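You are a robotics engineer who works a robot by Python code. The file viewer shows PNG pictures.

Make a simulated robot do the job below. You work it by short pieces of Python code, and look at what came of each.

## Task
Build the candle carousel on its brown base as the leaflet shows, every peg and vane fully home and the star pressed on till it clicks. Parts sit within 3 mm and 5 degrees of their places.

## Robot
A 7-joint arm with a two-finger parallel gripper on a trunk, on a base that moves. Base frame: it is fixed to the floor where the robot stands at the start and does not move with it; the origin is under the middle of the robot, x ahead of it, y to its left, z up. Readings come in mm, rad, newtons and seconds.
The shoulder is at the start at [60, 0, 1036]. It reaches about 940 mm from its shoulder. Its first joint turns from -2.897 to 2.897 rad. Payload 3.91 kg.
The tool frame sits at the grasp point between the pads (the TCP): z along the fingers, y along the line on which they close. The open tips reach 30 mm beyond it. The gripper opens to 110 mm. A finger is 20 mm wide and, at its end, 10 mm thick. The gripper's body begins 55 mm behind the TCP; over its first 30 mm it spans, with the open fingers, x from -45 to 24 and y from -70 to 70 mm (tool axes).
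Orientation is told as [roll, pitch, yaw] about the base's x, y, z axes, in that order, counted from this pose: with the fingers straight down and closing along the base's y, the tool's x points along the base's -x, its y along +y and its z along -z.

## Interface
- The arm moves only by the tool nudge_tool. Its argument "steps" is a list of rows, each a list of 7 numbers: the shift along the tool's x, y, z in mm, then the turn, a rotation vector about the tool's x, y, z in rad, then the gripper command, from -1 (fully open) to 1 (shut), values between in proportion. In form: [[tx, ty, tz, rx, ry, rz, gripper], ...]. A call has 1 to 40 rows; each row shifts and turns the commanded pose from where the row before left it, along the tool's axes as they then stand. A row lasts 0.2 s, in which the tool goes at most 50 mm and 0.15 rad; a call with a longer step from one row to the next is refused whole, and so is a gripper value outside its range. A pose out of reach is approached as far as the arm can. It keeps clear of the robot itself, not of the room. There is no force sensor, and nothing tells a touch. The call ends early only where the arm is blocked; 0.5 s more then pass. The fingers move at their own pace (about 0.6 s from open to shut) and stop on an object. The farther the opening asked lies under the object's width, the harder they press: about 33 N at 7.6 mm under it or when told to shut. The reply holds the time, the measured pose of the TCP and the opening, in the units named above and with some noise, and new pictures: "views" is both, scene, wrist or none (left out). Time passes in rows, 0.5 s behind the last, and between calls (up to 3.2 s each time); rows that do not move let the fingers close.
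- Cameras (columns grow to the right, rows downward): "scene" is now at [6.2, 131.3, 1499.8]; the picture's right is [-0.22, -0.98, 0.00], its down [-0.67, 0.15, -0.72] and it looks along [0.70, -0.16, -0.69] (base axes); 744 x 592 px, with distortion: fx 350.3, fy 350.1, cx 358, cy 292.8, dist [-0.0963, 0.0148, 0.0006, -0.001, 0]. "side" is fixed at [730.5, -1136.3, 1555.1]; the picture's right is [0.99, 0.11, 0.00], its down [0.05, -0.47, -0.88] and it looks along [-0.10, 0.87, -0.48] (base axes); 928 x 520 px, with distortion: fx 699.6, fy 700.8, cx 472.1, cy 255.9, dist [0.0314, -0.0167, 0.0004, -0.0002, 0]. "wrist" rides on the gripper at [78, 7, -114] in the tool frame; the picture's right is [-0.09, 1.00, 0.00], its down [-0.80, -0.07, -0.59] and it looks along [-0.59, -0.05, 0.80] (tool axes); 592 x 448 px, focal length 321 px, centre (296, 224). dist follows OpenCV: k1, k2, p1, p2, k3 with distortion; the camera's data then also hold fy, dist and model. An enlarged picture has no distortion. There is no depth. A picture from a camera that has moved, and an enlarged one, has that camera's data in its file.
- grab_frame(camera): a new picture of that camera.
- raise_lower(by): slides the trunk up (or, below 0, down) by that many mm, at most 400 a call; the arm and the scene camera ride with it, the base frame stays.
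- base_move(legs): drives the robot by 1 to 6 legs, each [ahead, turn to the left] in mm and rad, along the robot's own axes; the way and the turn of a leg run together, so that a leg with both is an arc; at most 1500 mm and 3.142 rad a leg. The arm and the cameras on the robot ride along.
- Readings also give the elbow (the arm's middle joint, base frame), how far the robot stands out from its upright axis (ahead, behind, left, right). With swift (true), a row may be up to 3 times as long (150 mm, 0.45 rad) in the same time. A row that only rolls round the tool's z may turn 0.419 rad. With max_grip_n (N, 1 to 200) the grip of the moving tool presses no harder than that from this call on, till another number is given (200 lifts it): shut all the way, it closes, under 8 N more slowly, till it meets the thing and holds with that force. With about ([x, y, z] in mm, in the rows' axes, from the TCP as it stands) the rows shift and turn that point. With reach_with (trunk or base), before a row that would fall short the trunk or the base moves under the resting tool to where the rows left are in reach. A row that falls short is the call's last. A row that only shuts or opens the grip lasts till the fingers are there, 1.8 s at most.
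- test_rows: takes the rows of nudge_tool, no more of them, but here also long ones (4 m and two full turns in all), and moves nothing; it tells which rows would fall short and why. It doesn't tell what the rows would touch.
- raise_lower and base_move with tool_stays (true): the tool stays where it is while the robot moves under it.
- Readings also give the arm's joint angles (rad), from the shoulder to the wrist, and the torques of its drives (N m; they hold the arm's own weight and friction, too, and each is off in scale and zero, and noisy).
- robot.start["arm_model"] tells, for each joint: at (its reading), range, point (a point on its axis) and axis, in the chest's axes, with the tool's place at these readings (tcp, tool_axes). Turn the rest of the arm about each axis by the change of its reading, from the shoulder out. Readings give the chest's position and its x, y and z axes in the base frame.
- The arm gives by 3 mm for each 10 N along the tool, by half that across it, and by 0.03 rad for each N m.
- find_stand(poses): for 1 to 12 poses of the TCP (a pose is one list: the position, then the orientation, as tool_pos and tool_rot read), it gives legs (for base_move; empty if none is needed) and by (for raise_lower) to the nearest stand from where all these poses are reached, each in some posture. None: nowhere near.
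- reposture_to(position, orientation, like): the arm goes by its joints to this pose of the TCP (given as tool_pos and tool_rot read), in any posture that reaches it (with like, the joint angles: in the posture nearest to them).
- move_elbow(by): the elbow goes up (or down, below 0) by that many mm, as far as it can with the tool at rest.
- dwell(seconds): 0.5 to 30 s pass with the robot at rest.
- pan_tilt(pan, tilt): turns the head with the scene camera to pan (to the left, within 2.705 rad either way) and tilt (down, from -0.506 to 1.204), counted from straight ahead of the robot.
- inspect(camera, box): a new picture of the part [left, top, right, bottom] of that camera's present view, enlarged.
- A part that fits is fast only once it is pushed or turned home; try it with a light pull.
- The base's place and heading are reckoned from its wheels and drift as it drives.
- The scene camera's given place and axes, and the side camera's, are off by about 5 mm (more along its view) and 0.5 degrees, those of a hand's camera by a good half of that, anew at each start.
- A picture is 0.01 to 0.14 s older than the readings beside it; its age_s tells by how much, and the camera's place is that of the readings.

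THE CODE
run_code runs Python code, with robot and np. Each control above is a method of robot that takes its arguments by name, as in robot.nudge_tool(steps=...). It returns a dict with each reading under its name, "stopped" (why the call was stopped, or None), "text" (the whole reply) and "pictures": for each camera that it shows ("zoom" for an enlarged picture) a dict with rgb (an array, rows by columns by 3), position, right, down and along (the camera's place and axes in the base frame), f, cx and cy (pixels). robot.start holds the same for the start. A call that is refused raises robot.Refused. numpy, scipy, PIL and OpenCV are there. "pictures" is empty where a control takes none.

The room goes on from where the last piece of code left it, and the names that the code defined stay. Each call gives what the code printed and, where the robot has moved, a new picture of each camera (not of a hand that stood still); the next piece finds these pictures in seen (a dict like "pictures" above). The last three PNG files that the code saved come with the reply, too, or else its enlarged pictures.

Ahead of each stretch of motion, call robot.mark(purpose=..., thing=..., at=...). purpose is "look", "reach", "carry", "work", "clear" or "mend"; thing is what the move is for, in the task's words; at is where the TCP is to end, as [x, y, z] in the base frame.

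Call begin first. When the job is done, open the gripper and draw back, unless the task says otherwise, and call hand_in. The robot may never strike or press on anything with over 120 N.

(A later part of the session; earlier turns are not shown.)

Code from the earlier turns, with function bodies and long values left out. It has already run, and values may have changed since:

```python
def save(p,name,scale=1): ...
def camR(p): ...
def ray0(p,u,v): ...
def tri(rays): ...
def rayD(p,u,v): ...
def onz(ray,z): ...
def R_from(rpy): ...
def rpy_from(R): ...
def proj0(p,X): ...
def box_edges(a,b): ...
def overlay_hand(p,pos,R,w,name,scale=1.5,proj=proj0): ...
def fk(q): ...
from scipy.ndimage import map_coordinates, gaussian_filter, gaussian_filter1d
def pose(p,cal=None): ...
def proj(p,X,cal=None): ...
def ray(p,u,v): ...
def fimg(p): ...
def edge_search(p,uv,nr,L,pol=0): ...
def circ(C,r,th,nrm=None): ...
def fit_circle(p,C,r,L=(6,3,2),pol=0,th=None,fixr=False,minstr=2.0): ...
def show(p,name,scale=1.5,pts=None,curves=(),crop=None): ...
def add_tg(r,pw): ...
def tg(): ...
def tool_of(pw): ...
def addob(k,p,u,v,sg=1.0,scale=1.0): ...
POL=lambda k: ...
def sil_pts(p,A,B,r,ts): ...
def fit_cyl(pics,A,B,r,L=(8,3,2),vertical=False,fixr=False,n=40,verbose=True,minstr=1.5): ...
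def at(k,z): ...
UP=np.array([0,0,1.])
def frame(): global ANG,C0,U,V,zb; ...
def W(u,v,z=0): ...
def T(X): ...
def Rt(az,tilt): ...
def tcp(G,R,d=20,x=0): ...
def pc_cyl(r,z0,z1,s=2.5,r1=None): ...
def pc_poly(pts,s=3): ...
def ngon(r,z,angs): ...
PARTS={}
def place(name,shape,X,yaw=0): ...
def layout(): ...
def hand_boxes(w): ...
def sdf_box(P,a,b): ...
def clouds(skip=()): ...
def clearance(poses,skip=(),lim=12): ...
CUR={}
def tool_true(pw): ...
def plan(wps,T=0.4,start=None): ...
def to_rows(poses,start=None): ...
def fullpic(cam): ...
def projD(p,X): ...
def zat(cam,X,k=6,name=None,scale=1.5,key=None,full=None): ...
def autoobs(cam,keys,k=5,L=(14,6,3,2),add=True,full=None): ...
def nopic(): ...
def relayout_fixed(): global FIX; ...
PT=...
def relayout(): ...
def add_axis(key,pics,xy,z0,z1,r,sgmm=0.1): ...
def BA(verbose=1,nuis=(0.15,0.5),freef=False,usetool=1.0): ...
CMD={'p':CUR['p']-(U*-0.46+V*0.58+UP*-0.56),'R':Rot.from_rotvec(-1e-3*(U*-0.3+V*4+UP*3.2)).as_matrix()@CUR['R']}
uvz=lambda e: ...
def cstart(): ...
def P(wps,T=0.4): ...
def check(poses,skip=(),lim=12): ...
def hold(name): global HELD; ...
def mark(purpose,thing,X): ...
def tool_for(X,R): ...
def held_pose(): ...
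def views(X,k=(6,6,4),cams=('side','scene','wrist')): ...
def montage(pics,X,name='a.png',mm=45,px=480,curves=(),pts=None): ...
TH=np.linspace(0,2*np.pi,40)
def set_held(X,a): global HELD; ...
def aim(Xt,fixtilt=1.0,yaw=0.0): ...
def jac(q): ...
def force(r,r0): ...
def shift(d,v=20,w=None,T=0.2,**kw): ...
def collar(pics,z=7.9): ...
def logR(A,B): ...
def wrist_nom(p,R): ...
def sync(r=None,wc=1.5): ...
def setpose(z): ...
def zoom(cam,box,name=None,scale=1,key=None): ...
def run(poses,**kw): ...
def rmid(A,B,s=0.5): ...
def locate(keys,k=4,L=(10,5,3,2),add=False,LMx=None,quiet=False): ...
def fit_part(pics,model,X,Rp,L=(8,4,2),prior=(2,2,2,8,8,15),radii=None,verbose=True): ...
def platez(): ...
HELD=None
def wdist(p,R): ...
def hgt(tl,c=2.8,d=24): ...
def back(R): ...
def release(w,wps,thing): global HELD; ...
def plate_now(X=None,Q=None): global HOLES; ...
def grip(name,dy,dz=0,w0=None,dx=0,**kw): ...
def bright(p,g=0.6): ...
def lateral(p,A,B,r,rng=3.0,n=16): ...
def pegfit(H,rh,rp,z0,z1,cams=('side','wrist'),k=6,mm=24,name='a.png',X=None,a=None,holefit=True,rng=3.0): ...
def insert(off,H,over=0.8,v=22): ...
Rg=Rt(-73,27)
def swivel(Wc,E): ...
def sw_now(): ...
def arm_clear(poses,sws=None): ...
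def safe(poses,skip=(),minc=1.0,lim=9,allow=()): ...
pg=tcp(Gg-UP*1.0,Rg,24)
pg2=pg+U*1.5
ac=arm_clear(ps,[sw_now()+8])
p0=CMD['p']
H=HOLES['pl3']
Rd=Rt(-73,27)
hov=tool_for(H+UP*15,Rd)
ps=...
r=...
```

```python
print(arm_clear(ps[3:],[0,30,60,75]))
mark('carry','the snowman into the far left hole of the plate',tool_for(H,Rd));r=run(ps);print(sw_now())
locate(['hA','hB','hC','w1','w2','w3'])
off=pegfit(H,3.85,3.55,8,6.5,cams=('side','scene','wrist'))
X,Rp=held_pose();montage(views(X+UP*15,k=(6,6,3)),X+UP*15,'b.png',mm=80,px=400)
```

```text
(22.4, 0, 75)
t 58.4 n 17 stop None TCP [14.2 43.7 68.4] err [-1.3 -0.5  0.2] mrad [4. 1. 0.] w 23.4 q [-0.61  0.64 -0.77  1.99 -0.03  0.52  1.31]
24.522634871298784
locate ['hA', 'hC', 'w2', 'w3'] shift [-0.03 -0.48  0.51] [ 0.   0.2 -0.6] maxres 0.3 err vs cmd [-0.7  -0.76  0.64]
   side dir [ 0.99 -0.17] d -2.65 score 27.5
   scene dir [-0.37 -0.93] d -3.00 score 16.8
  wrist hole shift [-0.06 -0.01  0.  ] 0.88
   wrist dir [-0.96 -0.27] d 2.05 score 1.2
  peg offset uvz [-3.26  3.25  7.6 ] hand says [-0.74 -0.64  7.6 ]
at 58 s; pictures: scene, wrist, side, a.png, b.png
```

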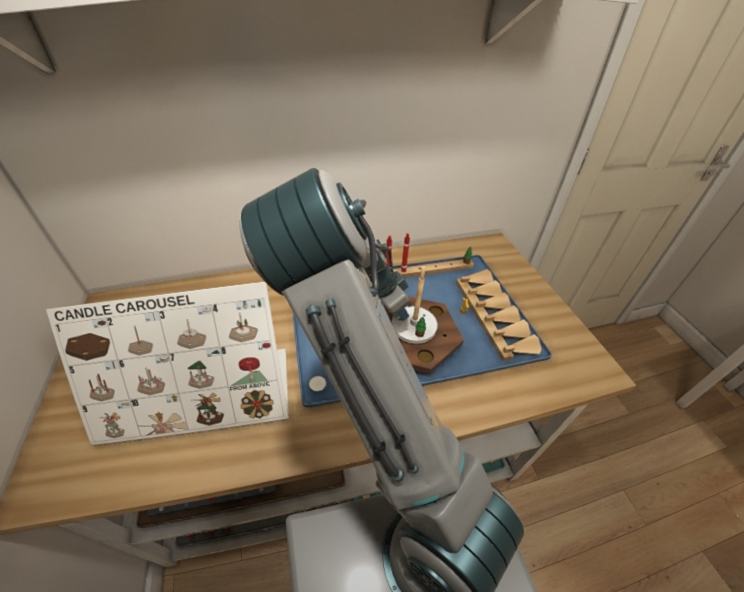

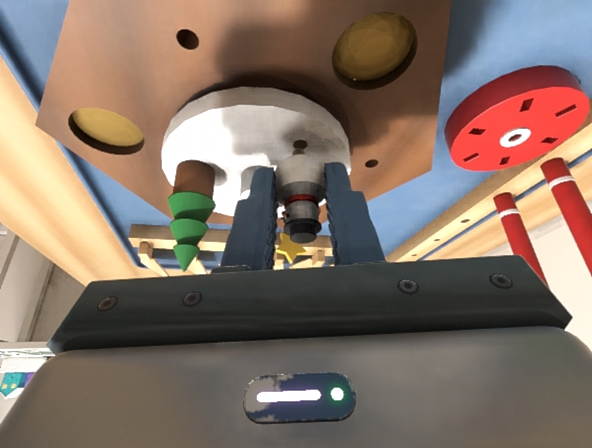

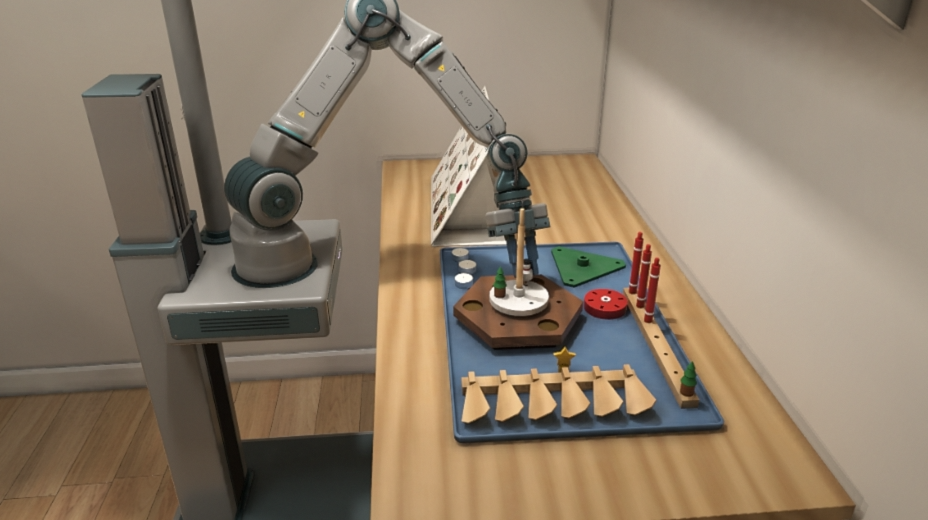

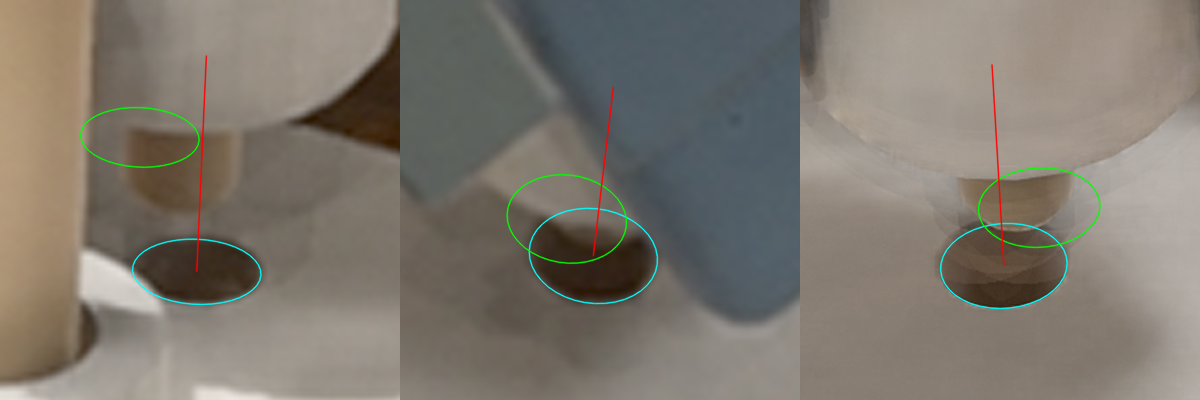

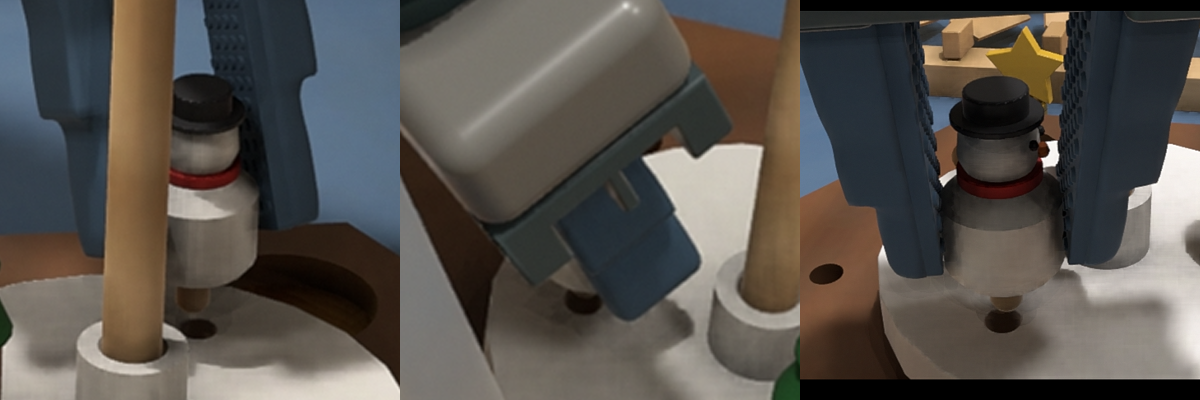

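```python
from scipy.spatial import ConvexHull
def chan(p,kind):
    im=gaussian_filter(p['rgb'].astype(np.float32),(0.8,0.8,0))+4;R_,G_,B_=im[...,0],im[...,1],im[...,2]
    if kind=='tan': return (R_-B_)/(R_+G_+B_)*3+0.35*np.log(G_)
    if kind=='red': return (R_-G_)/(R_+G_)*1.5+0.1*np.log(R_)
    if kind=='tab': return np.log(G_)*0.5
    if kind=='lum': return np.log(R_+G_+B_)*0.5
    if kind=='gold': return (G_-B_)/(R_+G_+B_)*3
def outline(p,pts,top):
    """outline samples of the convex hull of pts; only the edges that do not join two 'top' points"""
    uv=proj(p,pts);h=ConvexHull(uv).vertices;c=uv[h].mean(0);S=[];N=[]
    for i,j in zip(h,np.roll(h,-1)):
        if top[i] and top[j]: continue
        e=uv[j]-uv[i];L=np.linalg.norm(e);n=np.array([e[1],-e[0]])/L;n*=np.sign(n@(uv[i]-c));m=max(1,int(round(L/1.0)))
        S+=list(uv[i]+np.outer((np.arange(m)+.5)/m,e));N+=[n*L/m]*m
    return np.array(S),np.array(N)
def silfit(pics,pts,top,kind,rng=(2.5,2.5,2.0),cap=0.15,weights=None):
    g=[np.arange(-r,r+1e-6,0.1) for r in rng];G=np.stack(np.meshgrid(*g,indexing='ij'),-1).reshape(-1,3);tot=np.zeros(len(G));c=pts.mean(0);each=[]
    for ip,p in enumerate(pics):
        im=chan(p,kind);S,N=outline(p,pts,top);wl=np.linalg.norm(N,axis=1);n=N/wl[:,None]
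        sh=proj(p,c+G)-proj(p,c);m=np.ceil(abs(sh).max(0))+1;sc=p['f']/np.linalg.norm(c-pose(p)[0]);st=max(0.5,sc*0.08);dd=max(1.2,0.25*sc)
        xs=np.arange(-m[0],m[0]+st,st);ys=np.arange(-m[1],m[1]+st,st);k=max(1,len(S)//90);S,n,wl=S[::k],n[::k],wl[::k]
        X=S[:,0,None,None]+xs[None,None,:]+0*ys[None,:,None]-.5;Y=S[:,1,None,None]+ys[None,:,None]+0*xs[None,None,:]-.5
        f=lambda s:map_coordinates(im,[Y+s*n[:,1,None,None],X+s*n[:,0,None,None]],order=1,mode='nearest')
        M=(np.tanh((f(-dd)-f(dd))/cap)*wl[:,None,None]).sum(0)/wl.sum()
        v=map_coordinates(M,[(sh[:,1]+m[1])/st,(sh[:,0]+m[0])/st],order=1);tot+=v*(weights[ip] if weights else 1);each.append(v)
    tot-=0.004*(G**2).sum(1);i=tot.argmax();w=np.exp((tot-tot[i])/0.02);mu=(G*w[:,None]).sum(0)/w.sum();sd=np.sqrt(((G-mu)**2*w[:,None]).sum(0)/w.sum())
    print('  silfit scores',[(p['cam'],round(float(v[i]),2),round(float(v.max()),2)) for p,v in zip(pics,each)],'sd',sd)
    return mu
def pegfit(H,rh,rp,ln,vis,kind,cams=('side','wrist'),k=6,mm=22,name='a.png',holefit=True,ch=(1.0,1.6),rng=(2.5,2.5,2.0)):
    X,Rp=held_pose();a=Rp[:,2];raw=[p for p in (zat(c,H+UP*5,k) for c in cams) if p is not None]
    for p in raw:
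        if p['cam']=='wrist' and holefit:
            o=pose(p)[0]-H;a0=np.arctan2(o[1],o[0])
            f=fit_circle(bright(p),H,rh,L=(12,5,3),pol=1,th=np.linspace(a0-1.7,a0+1.7,50),fixr=True,minstr=0.6)
            if f and f['inl']>0.55 and np.linalg.norm(f['C']-H)<1.2:
                d=f['uv']-proj(p,H)[0];p['cx']+=d[0];p['cy']+=d[1];print('  wrist hole shift',uvz(f['C']-H),round(f['inl'],2))
    tip=X-a*ln;th=np.linspace(0,2*np.pi,32,endpoint=False)
    pts=np.vstack([circ(tip,rp-ch[0],th,a),circ(tip+a*ch[1],rp,th,a),circ(tip+a*vis,rp,th,a)]);top=np.arange(96)>=64
    d=silfit(raw,pts,top,kind,rng);tip2=tip+d;off=tip2-H
    print('  peg tip uvz',uvz(off),'hand says',uvz(tip-H))
    montage([bright(p) for p in raw],H+UP*4,name,mm=mm,px=380,curves=[circ(H,rh,TH),(circ(tip2+a*ch[1],rp,TH),(0,255,0)),(circ(tip2,rp-ch[0],TH),(0,255,0)),(np.array([H,H+UP*15]),(255,0,0))])
    CUR['tip']=tip2
    return off*[1,1,0]
off=pegfit(H,3.85,3.5,10,4,'tan')
```

```text
wrist hole shift [-0.06 -0.01  0.  ] 0.88
  silfit scores [('side', 0.86, 0.86), ('wrist', 0.69, 0.69)] sd [0.09 0.15 0.13]
  peg tip uvz [-1.21  0.4   5.25] hand says [-0.74 -0.65  5.6 ]
at 58 s; pictures: a.png
```

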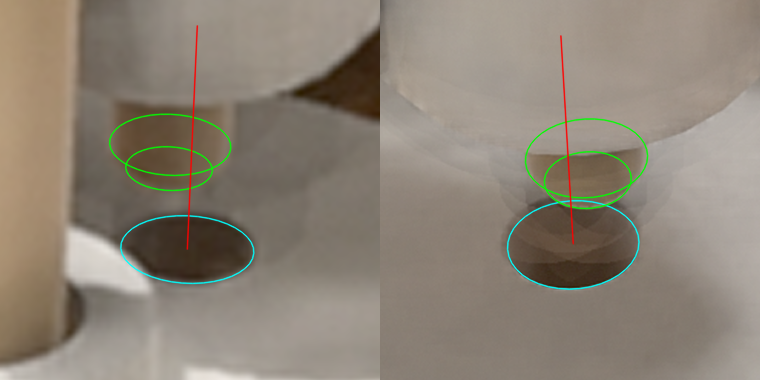

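```python
def seat(off,H,args,thing,over=0.7,gap=1.3,**kw):
    dz=CUR['tip'][2]-H[2]-gap;ln=args[2]
    set_held(CUR['tip']+held_pose()[1][:,2]*ln,held_pose()[1][:,2])
    run(P([(CMD['p']-off-UP*dz,None,None,14)],T=0.2))
    off=pegfit(H,*args,**{**dict(rng=(1.6,1.6,1.6)),**kw})
    if np.linalg.norm(off)>1.1: print('NOT INSERTED');return off,False
    set_held(CUR['tip']+held_pose()[1][:,2]*ln,held_pose()[1][:,2])
    mark('work',thing,tool_for(H,CMD['R']));insert(off*0.9,H,over);return off,True
off,ok=seat(off*0.95,H,(3.85,3.5,10,4,'tan'),'the snowman: push its peg home')
pics=[bright(p) for p in views(H+UP*8,k=(6,3.5),cams=('side','wrist'))]
montage(pics,H+UP*8,'b.png',mm=50,px=380,curves=[circ(H,12.3,TH)])
```

```text
t 59.4 n 3 stop None TCP [15.5 43.8 64. ] err [-1.   0.4 -0.6] mrad [4. 0. 0.] w 23.4 q [-0.61  0.65 -0.76  1.98 -0.03  0.51  1.31]
  silfit scores [('side', 0.66, 0.7), ('wrist', 0.6, 0.61)] sd [0.12 0.19 0.2 ]
  peg tip uvz [ 0.15  1.47 -1.18] hand says [0.17 0.98 0.35]
NOT INSERTED
at 59 s; pictures: scene, wrist, side, a.png, b.png
```

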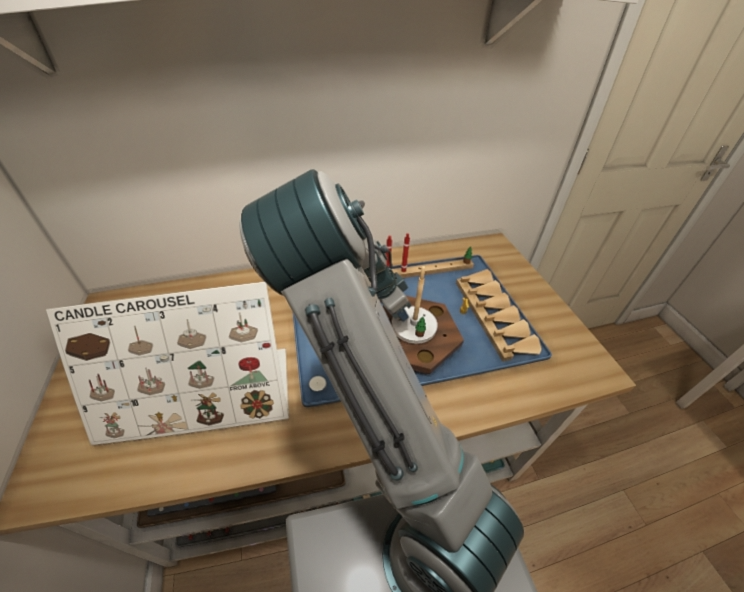

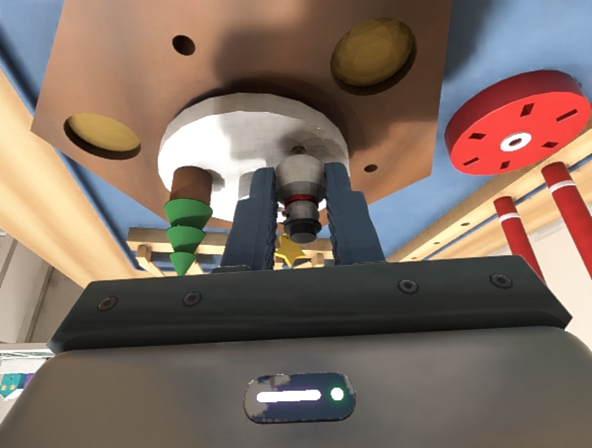

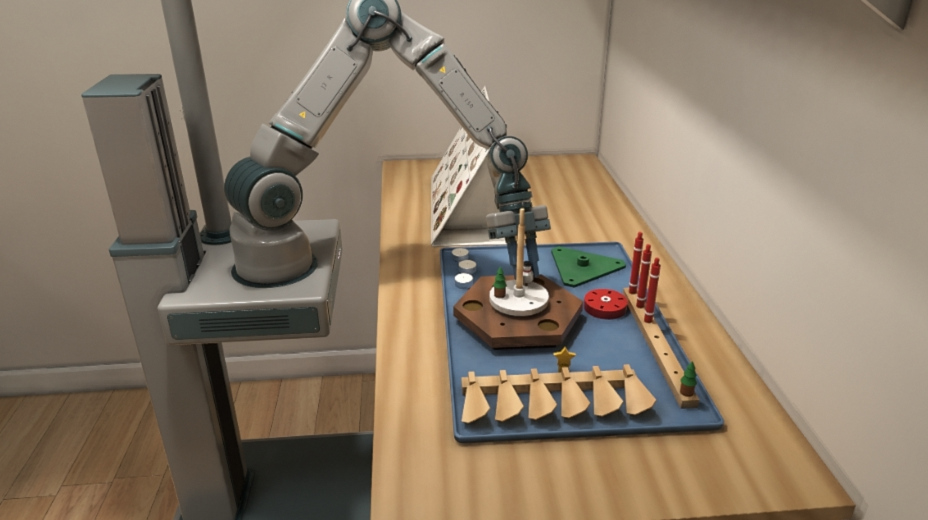

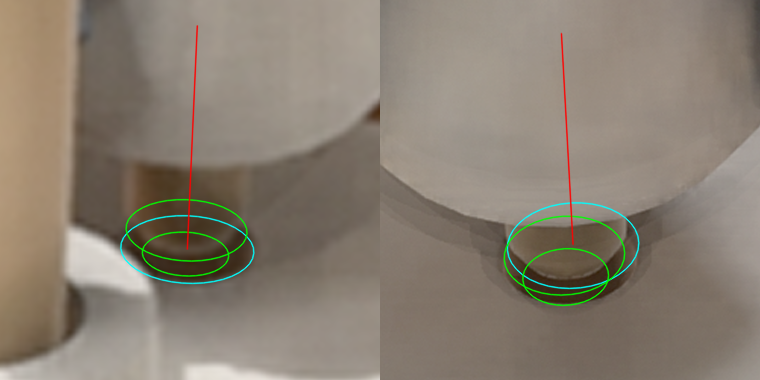

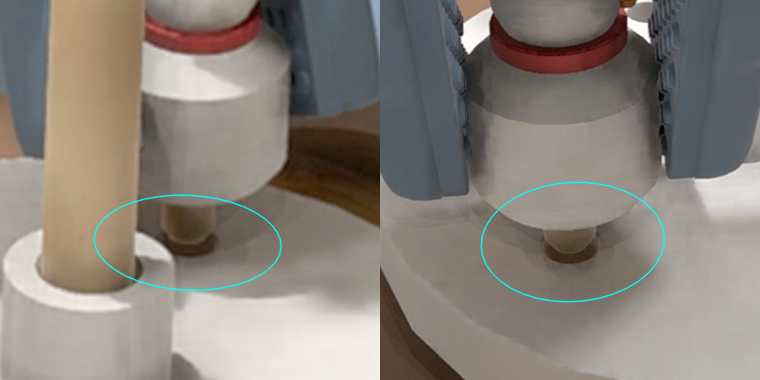

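```python
_chan0=chan
def chan(p,kind):
    if kind=='tan':
        im=gaussian_filter(p['rgb'].astype(np.float32),(0.8,0.8,0))+4;loc=gaussian_filter(im.sum(2),25)
        return (im[...,0]-im[...,2])/(0.5*loc+0.5*im.sum(2))*3+0.45*np.log(im[...,1])
    return _chan0(p,kind)
LOCK=['hA','hB','hC','w1','w2','w3']
def seat(off,H,args,thing,over=0.7,gap=1.5,**kw):
    dz=CUR['tip'][2]-H[2]-gap;ln=args[2]
    set_held(CUR['tip']+held_pose()[1][:,2]*ln,held_pose()[1][:,2])
    run(P([(CMD['p']-off-UP*dz,None,None,14)],T=0.2));locate(LOCK)
    off=pegfit(H,*args,**{**dict(rng=(1.6,1.6,1.2)),**kw})
    if np.linalg.norm(off)>1.1: print('NOT INSERTED');return off,False
    set_held(CUR['tip']+held_pose()[1][:,2]*ln,held_pose()[1][:,2])
    mark('work',thing,tool_for(H,CMD['R']));insert(off*0.9,H,over);return off,True
locate(LOCK);off=pegfit(H,3.85,3.5,10,4,'tan',rng=(1.6,1.6,1.2))
if np.linalg.norm(off)>0.6: off=off*0
mark('work','the snowman: push its peg home',tool_for(H,CMD['R']));insert(off*0.8,H,0.6)
locate(LOCK);pics=[bright(p) for p in views(H+UP*8,k=(6,3.5),cams=('side','wrist'))]
montage(pics,H+UP*8,'b.png',mm=50,px=380,curves=[circ(H,12.3,TH)])
```

```text
locate ['hA', 'hC', 'w2', 'w3'] shift [-0.17 -0.49  0.76] [ 0.1  0.4 -0.3] maxres 0.4 err vs cmd [-0.67 -0.29  0.45]
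  wrist hole shift [-0.05  0.01  0.  ] 0.78
  silfit scores [('side', 0.77, 0.78), ('wrist', 0.81, 0.81)] sd [0.07 0.13 0.1 ]
  peg tip uvz [-0.08  0.35  0.8 ] hand says [-0.02  0.49  1.11]
t 60.5 n 4 stop None TCP [15.5 43.8 52.1] err [-1.1  0.9 -0.9] mrad [5. 2. 0.] w 23.4 q [-0.6   0.68 -0.75  1.99 -0.02  0.48  1.31]
  F [-2.5  0.6  1.8] origin above seat -1.5
locate ['hA', 'hC', 'w2', 'w3'] shift [ 0.33 -0.73  0.88] [ 0.1 -0.6 -1.2] maxres 0.5 err vs cmd [-0.25 -0.25  0.4 ]
at 61 s; pictures: scene, wrist, side, a.png, b.png
```

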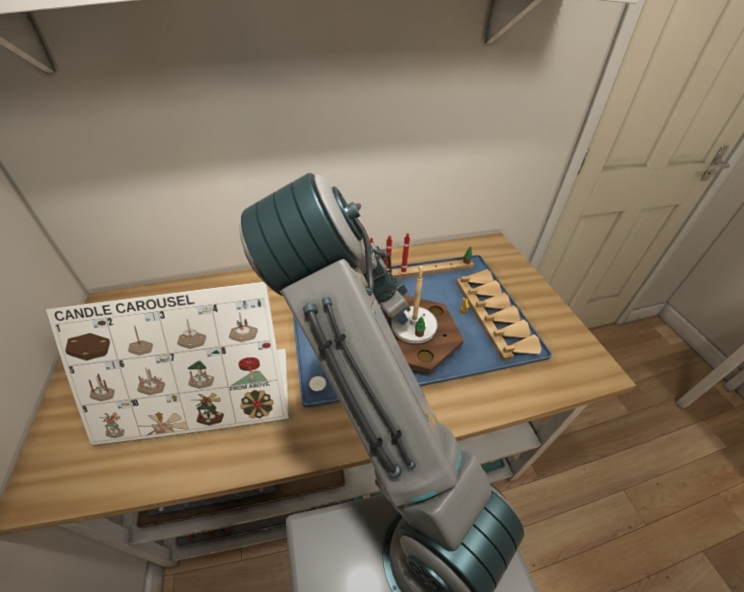

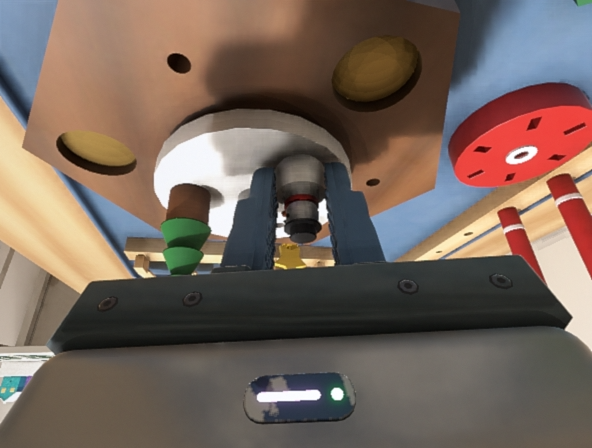

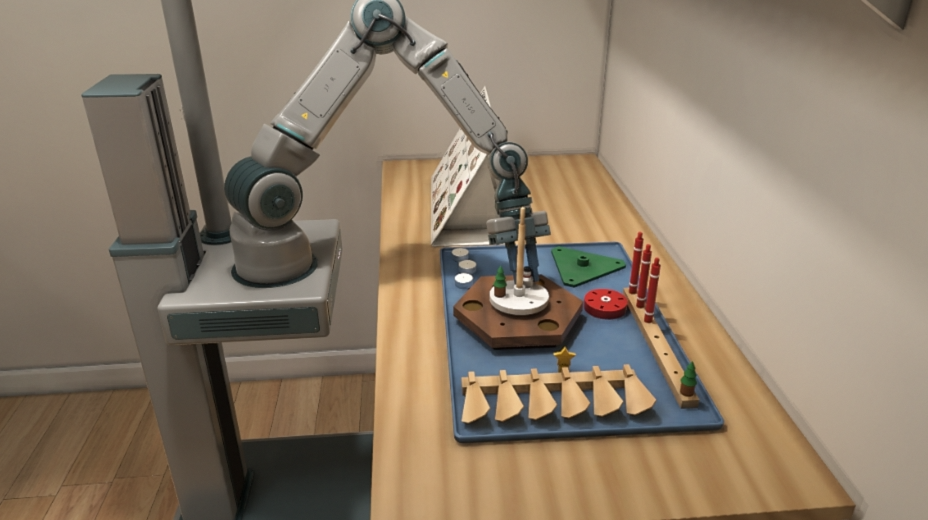

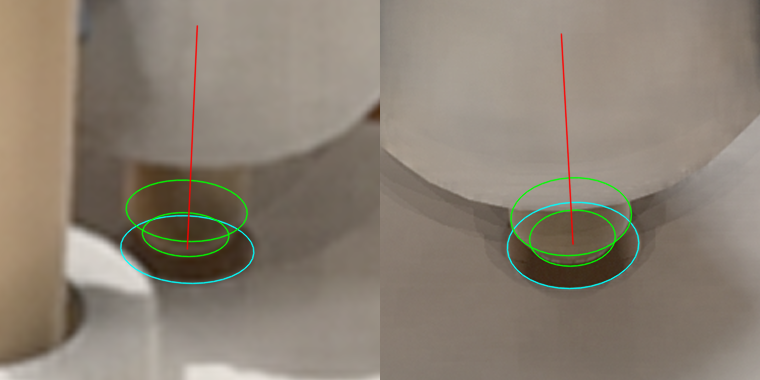

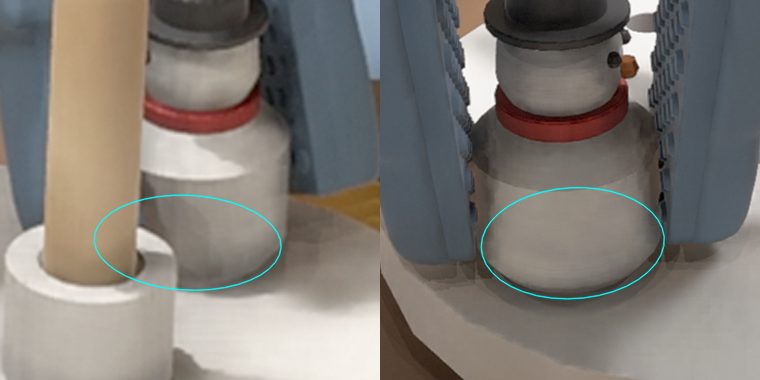

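```python
PT['snow']=('snow',tuple(T(H)),0);relayout()
r=release(32,[(CMD['p']+back(CMD['R'])*22+UP*42,None,32,120)],'the snowman')
plate_now()
montage([bright(zat('side',H+UP*25)),bright(zat('scene',H+UP*25)),bright(zat('wrist',H+UP*25,2.5))],H+UP*20,mm=70,px=360,curves=[circ(H,12.3,TH),np.array([H,H+UP*39])])
Rg=Rt(-5,32);Gg=PARTS['tree2'][1]+UP*hgt(32);pg=tcp(Gg,Rg,24)+U*1.0;Rc=CMD['R']
ps=P([(W(85,45,125),Rt(-70,27),36,200),(W(165,-90,120),Rt(-45,29),36,220),(pg-Rg[:,2]*66+UP*12,Rg,36,220),(pg-Rg[:,2]*25,Rg,36,140),(pg,Rg,36,65)])
def at_figure(name,r_,z0=3,z1=13):
    Xp=PARTS[name][1];pics=views(Xp+UP*15,k=(6,3.2),cams=('side','wrist'))
    A,B,rr=fit_cyl([pics[1]],Xp+UP*z0,Xp+UP*z1,r_,fixr=True,vertical=True,L=(16,5,2));t=(B-CUR['p'])@CUR['R'];print('in tool',t,'swivel',round(sw_now()))
    montage(pics,Xp+UP*22,'b.png',mm=80,px=360,curves=[circ(A,r_,TH)]);return t
if safe(ps,lim=16):
    mark('reach','the second tree (step 4)',pg);r=run(ps);t=at_figure('tree2',11)
```

```text
t 62.1 n 5 stop None TCP [ 9.2 65.2 94.9] err [-1.   1.6  0.6] mrad [ 3. -0. -0.] w 32.2 q [-0.7   0.59 -0.81  1.98 -0.05  0.59  1.34]
part [('si', 'pl1'), ('sc', 'pl1')] [0.15 0.46 8.09] axis [ 0.03 -0.05] yaw 0.84 maxres 0.1 sd [ 0.56  0.51  0.25  5.91  5.93 20.19]
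clear {'snow/tip': (14.5, 0), 'tree2/tip': (5.1, 16), 'tree2/fing': (7.8, 16), 'rack/tip': (2.7, 16)} arm (35.7, 16, 54) sw 24 | every row is in reach
t 66.0 n 17 stop None TCP [ 225.6 -256.6   13.8] err [-2.  -1.1 -1. ] mrad [1. 3. 1.] w 36.1 q [ 0.67  1.18  0.27  0.86  0.04  0.63 -0.56]
  cyl [ 984.38 -209.79  826.51] [ 984.38 -209.79  836.51] d=22.00 [('wrist', 0.0, 0.08, 80)]
in tool [-0.73  1.35 23.43] swivel -14
at 66 s; pictures: scene, wrist, side, a.png, b.png
```

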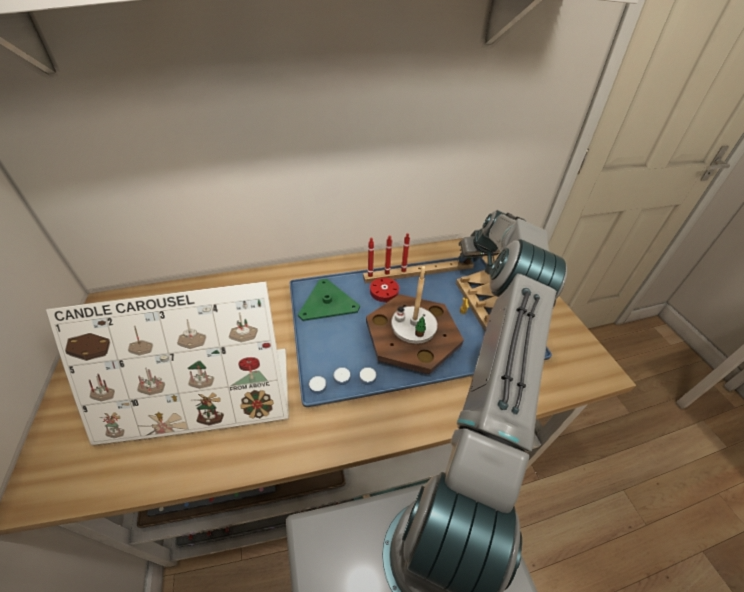

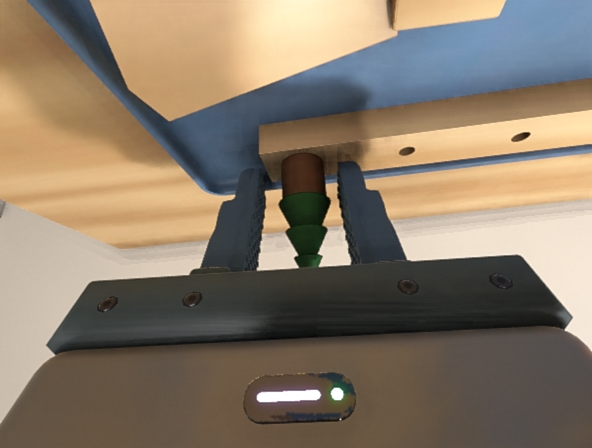

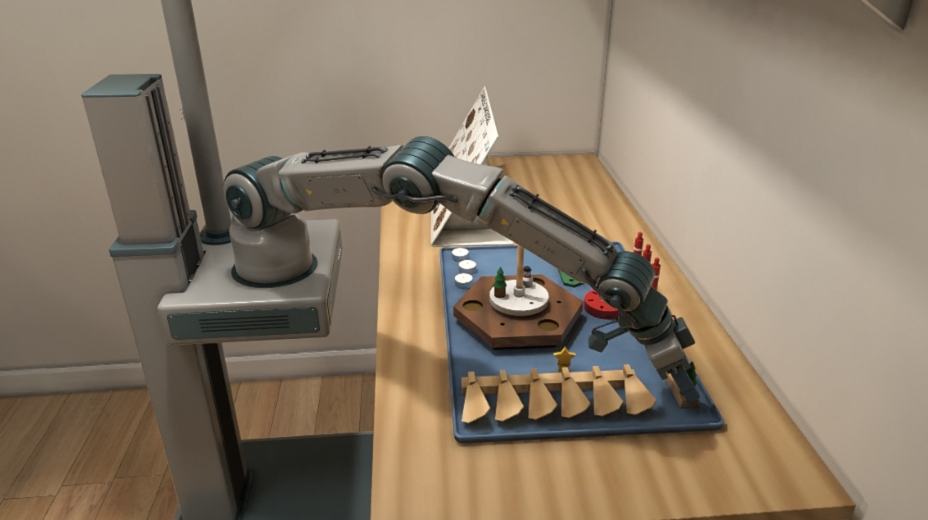

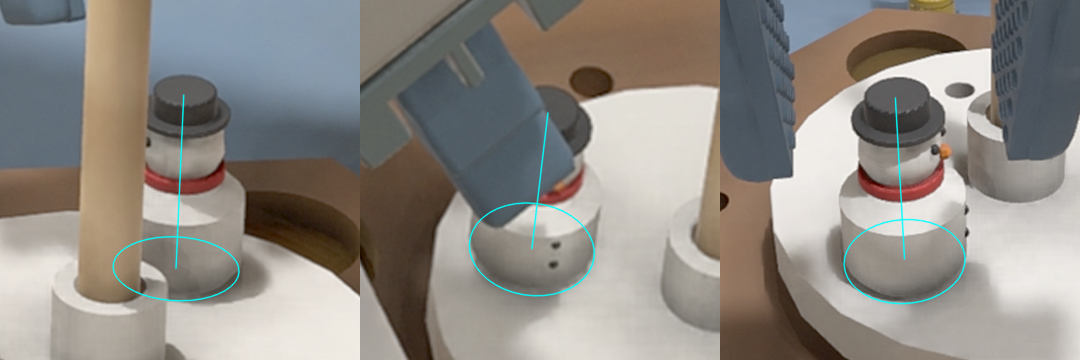

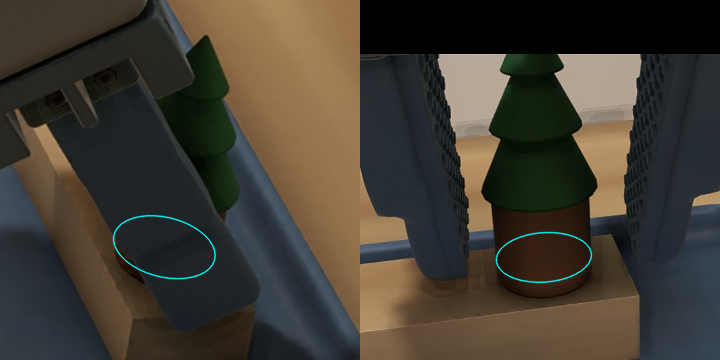

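```python
plate_now()
r=grip('tree2',1.35,dz=0.5,dx=0);print(HELD[1])
p0=CMD['p'];Rc=CMD['R'];H=HOLES['pl1'];Rd=Rt(108,32);hov=tool_for(H+UP*15,Rd)
ps=P([(p0+UP*20,None,None,45),(p0+UP*70-U*30+V*10,Rt(0,32),None,150),(W(110,-160,100),Rt(60,32),None,220),(hov+back(Rd)*32+UP*22,Rd,None,220),(hov+UP*8+back(Rd)*3,Rd,None,110),(hov,Rd,None,40)])
def look_peg(H,args,cams,**kw):
    locate(LOCK);off=pegfit(H,*args,cams=cams,**kw)
    X,Rp=held_pose();montage(views(X+UP*20,k=(6,6,3)),X+UP*22,'b.png',mm=95,px=360,curves=[np.array([X-Rp[:,2]*10,X+Rp[:,2]*62])]);return off
FIG=(3.85,3.5,10,4,'tan')
if 22<r['gripper_width']<26 and safe(ps,allow=('rack/held','rack/tip'),lim=14):
    mark('carry','the second tree into the far right hole of the plate',tool_for(H,Rd));r=run(ps)
    off=look_peg(H,FIG,('side','scene','wrist'))
```

```text
part [('si', 'pl1'), ('sc', 'pl1')] [0.16 0.46 8.12] axis [-0.02  0.04] yaw 0.86 maxres 0.3 sd [ 0.56  0.51  0.25  5.91  5.93 20.19]
t 66.6 n 2 stop None TCP [ 225.9 -256.    15.9] err [-1.8 -1.9  0.6] mrad [ 0.  4. -0.] w 23.9 q [ 0.67  1.18  0.27  0.86  0.04  0.62 -0.56]
[ 6.35  0.   35.86]
clear {'rack/tip': (5.4, 0), 'rack/held': (2.4, 0)} arm (95.8, 21, 17) sw -13 | every row is in reach
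t 71.5 n 22 stop None TCP [ 22.7 -44.2  68.7] err [-1.1  0.1  0.1] mrad [ 2.  7. -4.] w 23.9 q [ 0.99  0.98  0.87  1.46 -0.24  1.29 -2.04]
locate ['hA', 'hB', 'w3'] shift [ 0.05 -1.06  0.57] [ 0.1  0.6 -0. ] maxres 0.6 err vs cmd [-0.54 -1.01  0.65]
  wrist hole shift [ 0.02 -0.18  0.  ] 0.88
  silfit scores [('side', 0.36, 0.51), ('scene', 0.73, 0.78), ('wrist', 0.41, 0.43)] sd [0.59 0.17 0.22]
  peg tip uvz [-1.42 -1.47  4.93] hand says [-0.8  -0.87  5.71]
at 71 s; pictures: scene, wrist, side, a.png, b.png
```

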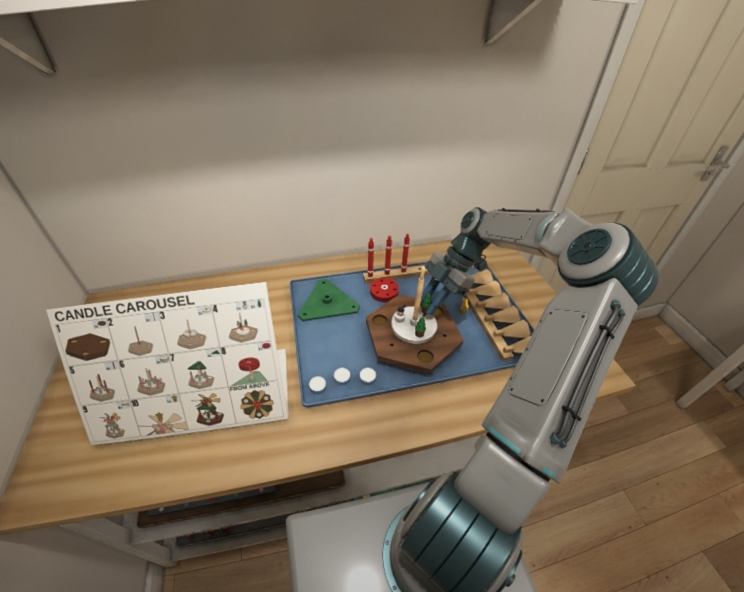

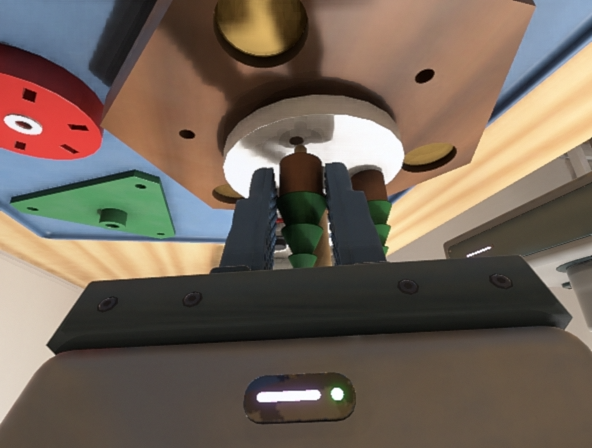

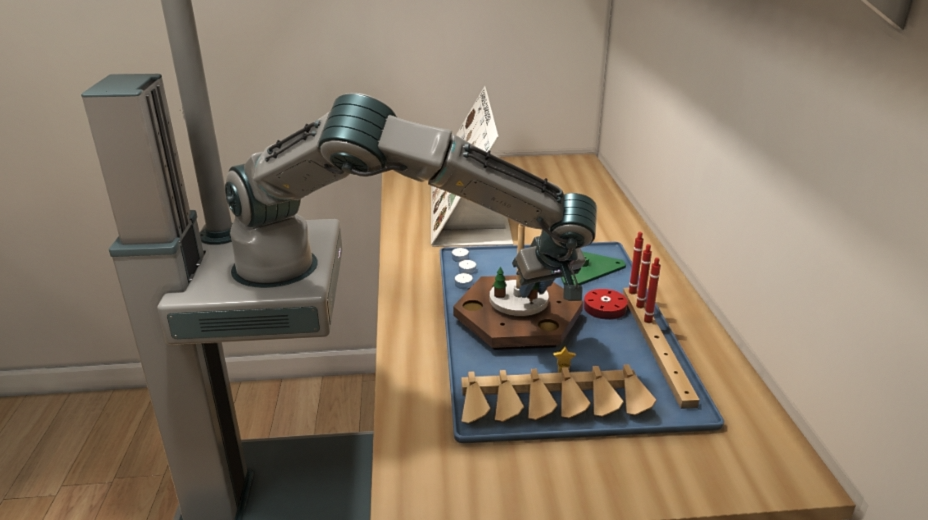

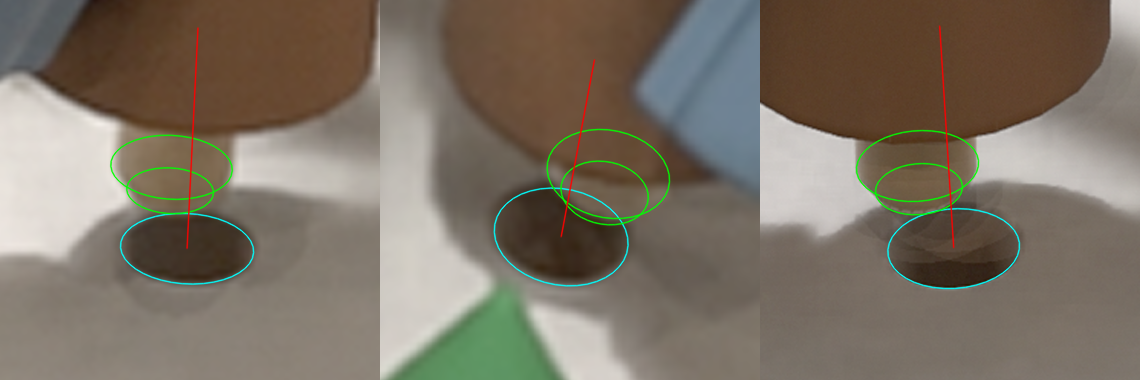

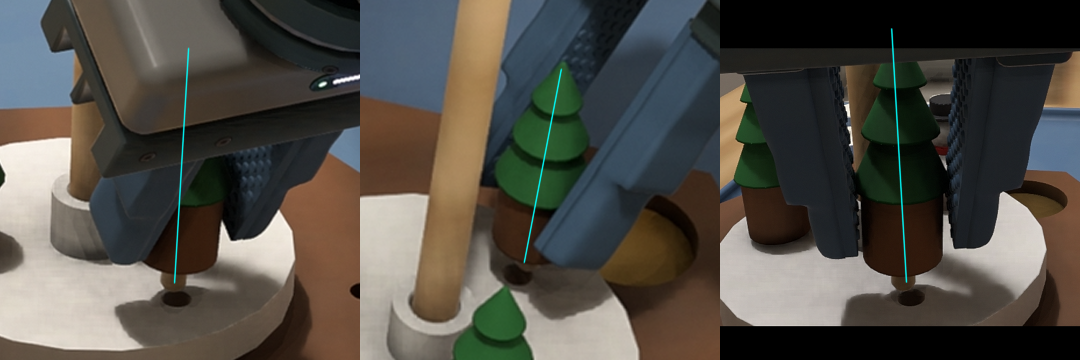

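```python
off,ok=seat(U*-1.35+V*-1.6,H,FIG,'the second tree: push its peg home',over=0.5,cams=('side','scene','wrist'))
locate(LOCK);pics=[bright(p) for p in views(H+UP*8,k=(6,6,3.5))]
montage(pics,H+UP*8,'b.png',mm=50,px=340,curves=[circ(H,11,TH)])
```

```text
t 72.4 n 3 stop None TCP [ 22.5 -42.2  64.9] err [-2.2  0.5 -0.3] mrad [ 3.  7. -4.] w 23.9 q [ 0.99  0.99  0.86  1.46 -0.24  1.28 -2.04]
locate ['hA', 'hB', 'w3'] shift [ 0.61 -1.74  0.71] [-0.1  0.1  0.2] maxres 0.7 err vs cmd [-1.59 -1.29  0.44]
  wrist hole shift [ 0.05 -0.2   0.  ] 0.82
  silfit scores [('side', 0.61, 0.62), ('scene', 0.61, 0.62), ('wrist', 0.88, 0.89)] sd [0.07 0.11 0.1 ]
  peg tip uvz [-1.05 -0.21  1.33] hand says [-1.12 -0.12  1.3 ]
t 73.8 n 5 stop None TCP [ 25.5 -41.7  53.5] err [-0.2  1.3  0.3] mrad [ 2.  6. -4.] w 23.9 q [ 0.98  1.01  0.85  1.46 -0.25  1.26 -2.05]
  F [-0.2  0.3  0.4] origin above seat -0.8
locate ['hA', 'hB', 'w3'] shift [-0.16 -1.12  0.74] [0.1 0.8 0.1] maxres 0.6 err vs cmd [-0.28 -0.41  0.92]
at 74 s; pictures: scene, wrist, side, a.png, b.png
```

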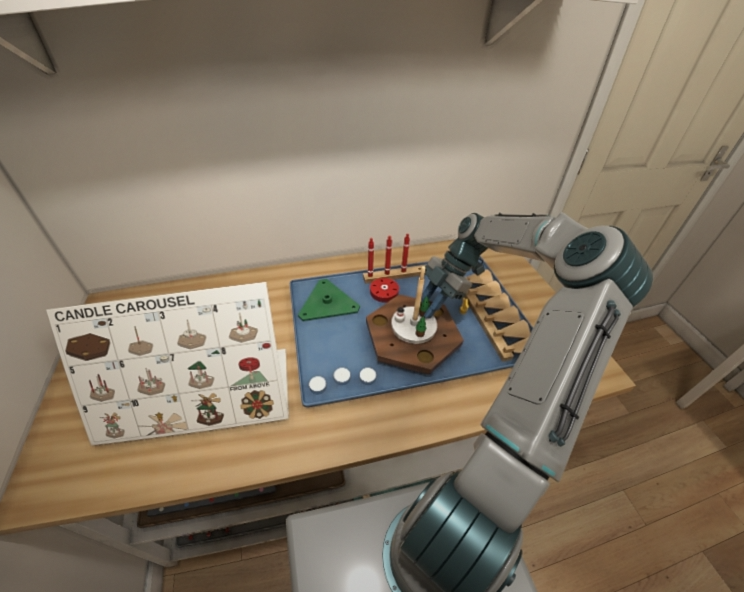

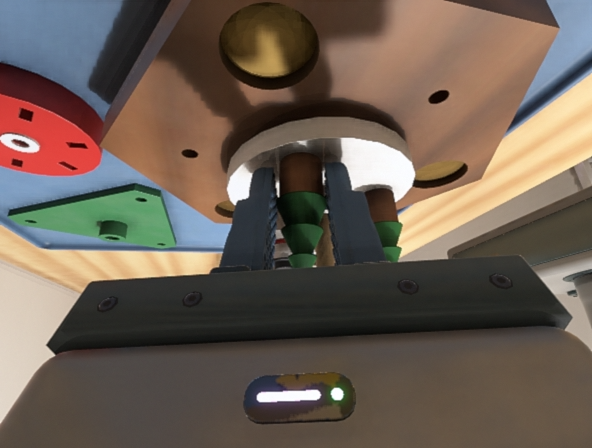

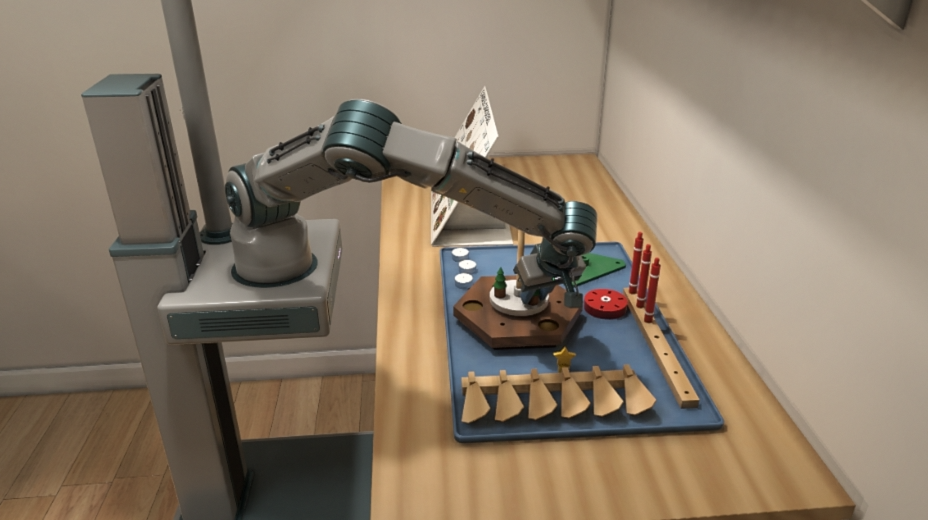

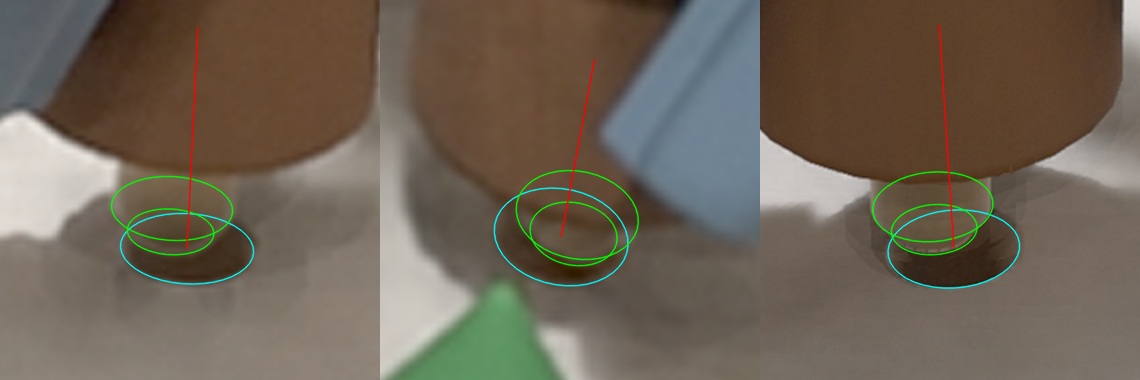

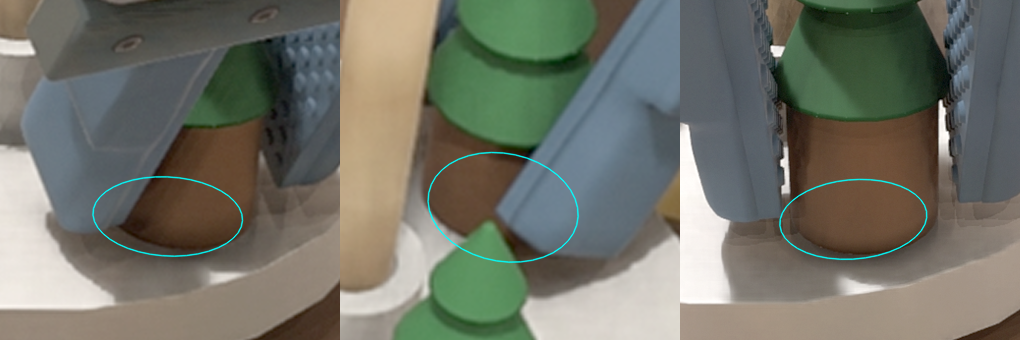

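```python
PT['tree2']=('tree',tuple(T(H)),0);relayout()
r=release(36,[(CMD['p']+back(CMD['R'])*33+UP*36,None,36,120)],'the second tree')
locate(LOCK)
pics=[zat('side',C0+UP*45,6),zat('scene',C0+UP*45,6),zat('wrist',H+UP*25,2.2)]
for k,r_ in(('pl1',11),('pl2',11),('pl3',12.5)):
    A,B,rr=fit_cyl(pics,HOLES[k]+UP*4,HOLES[k]+UP*12,r_,vertical=True,fixr=True,verbose=False);t=T(A);print(k,t,np.hypot(*t[:2]),np.degrees(np.arctan2(t[1],t[0])))
montage([bright(p,0.75) for p in pics],C0+UP*45,mm=125,px=480,curves=[circ(HOLES[k],11,TH) for k in HOLES]+[np.array([HOLES[k],HOLES[k]+UP*62]) for k in HOLES])
```

```text
t 75.5 n 5 stop None TCP [ 35.5 -73.5  89.4] err [-0.6  0.6  0. ] mrad [ 4.  5. -5.] w 36.2 q [ 0.98  1.    0.86  1.33 -0.24  1.4  -2.08]
locate ['hA', 'hB', 'w1', 'w3'] shift [-0.19 -1.3   0.58] [-0.1  1.4  0.1] maxres 0.6 err vs cmd [-0.52 -0.97  0.61]
pl1 [ 20.42 -30.53  23.83] 36.72377660141665 -56.22530253292239
pl2 [-36.45  -1.24  23.82] 36.47557140808277 -178.05326455643362
pl3 [17.29 33.7  23.76] 37.875441170095286 62.83149076285088
at 75 s; pictures: scene, wrist, side, a.png
```

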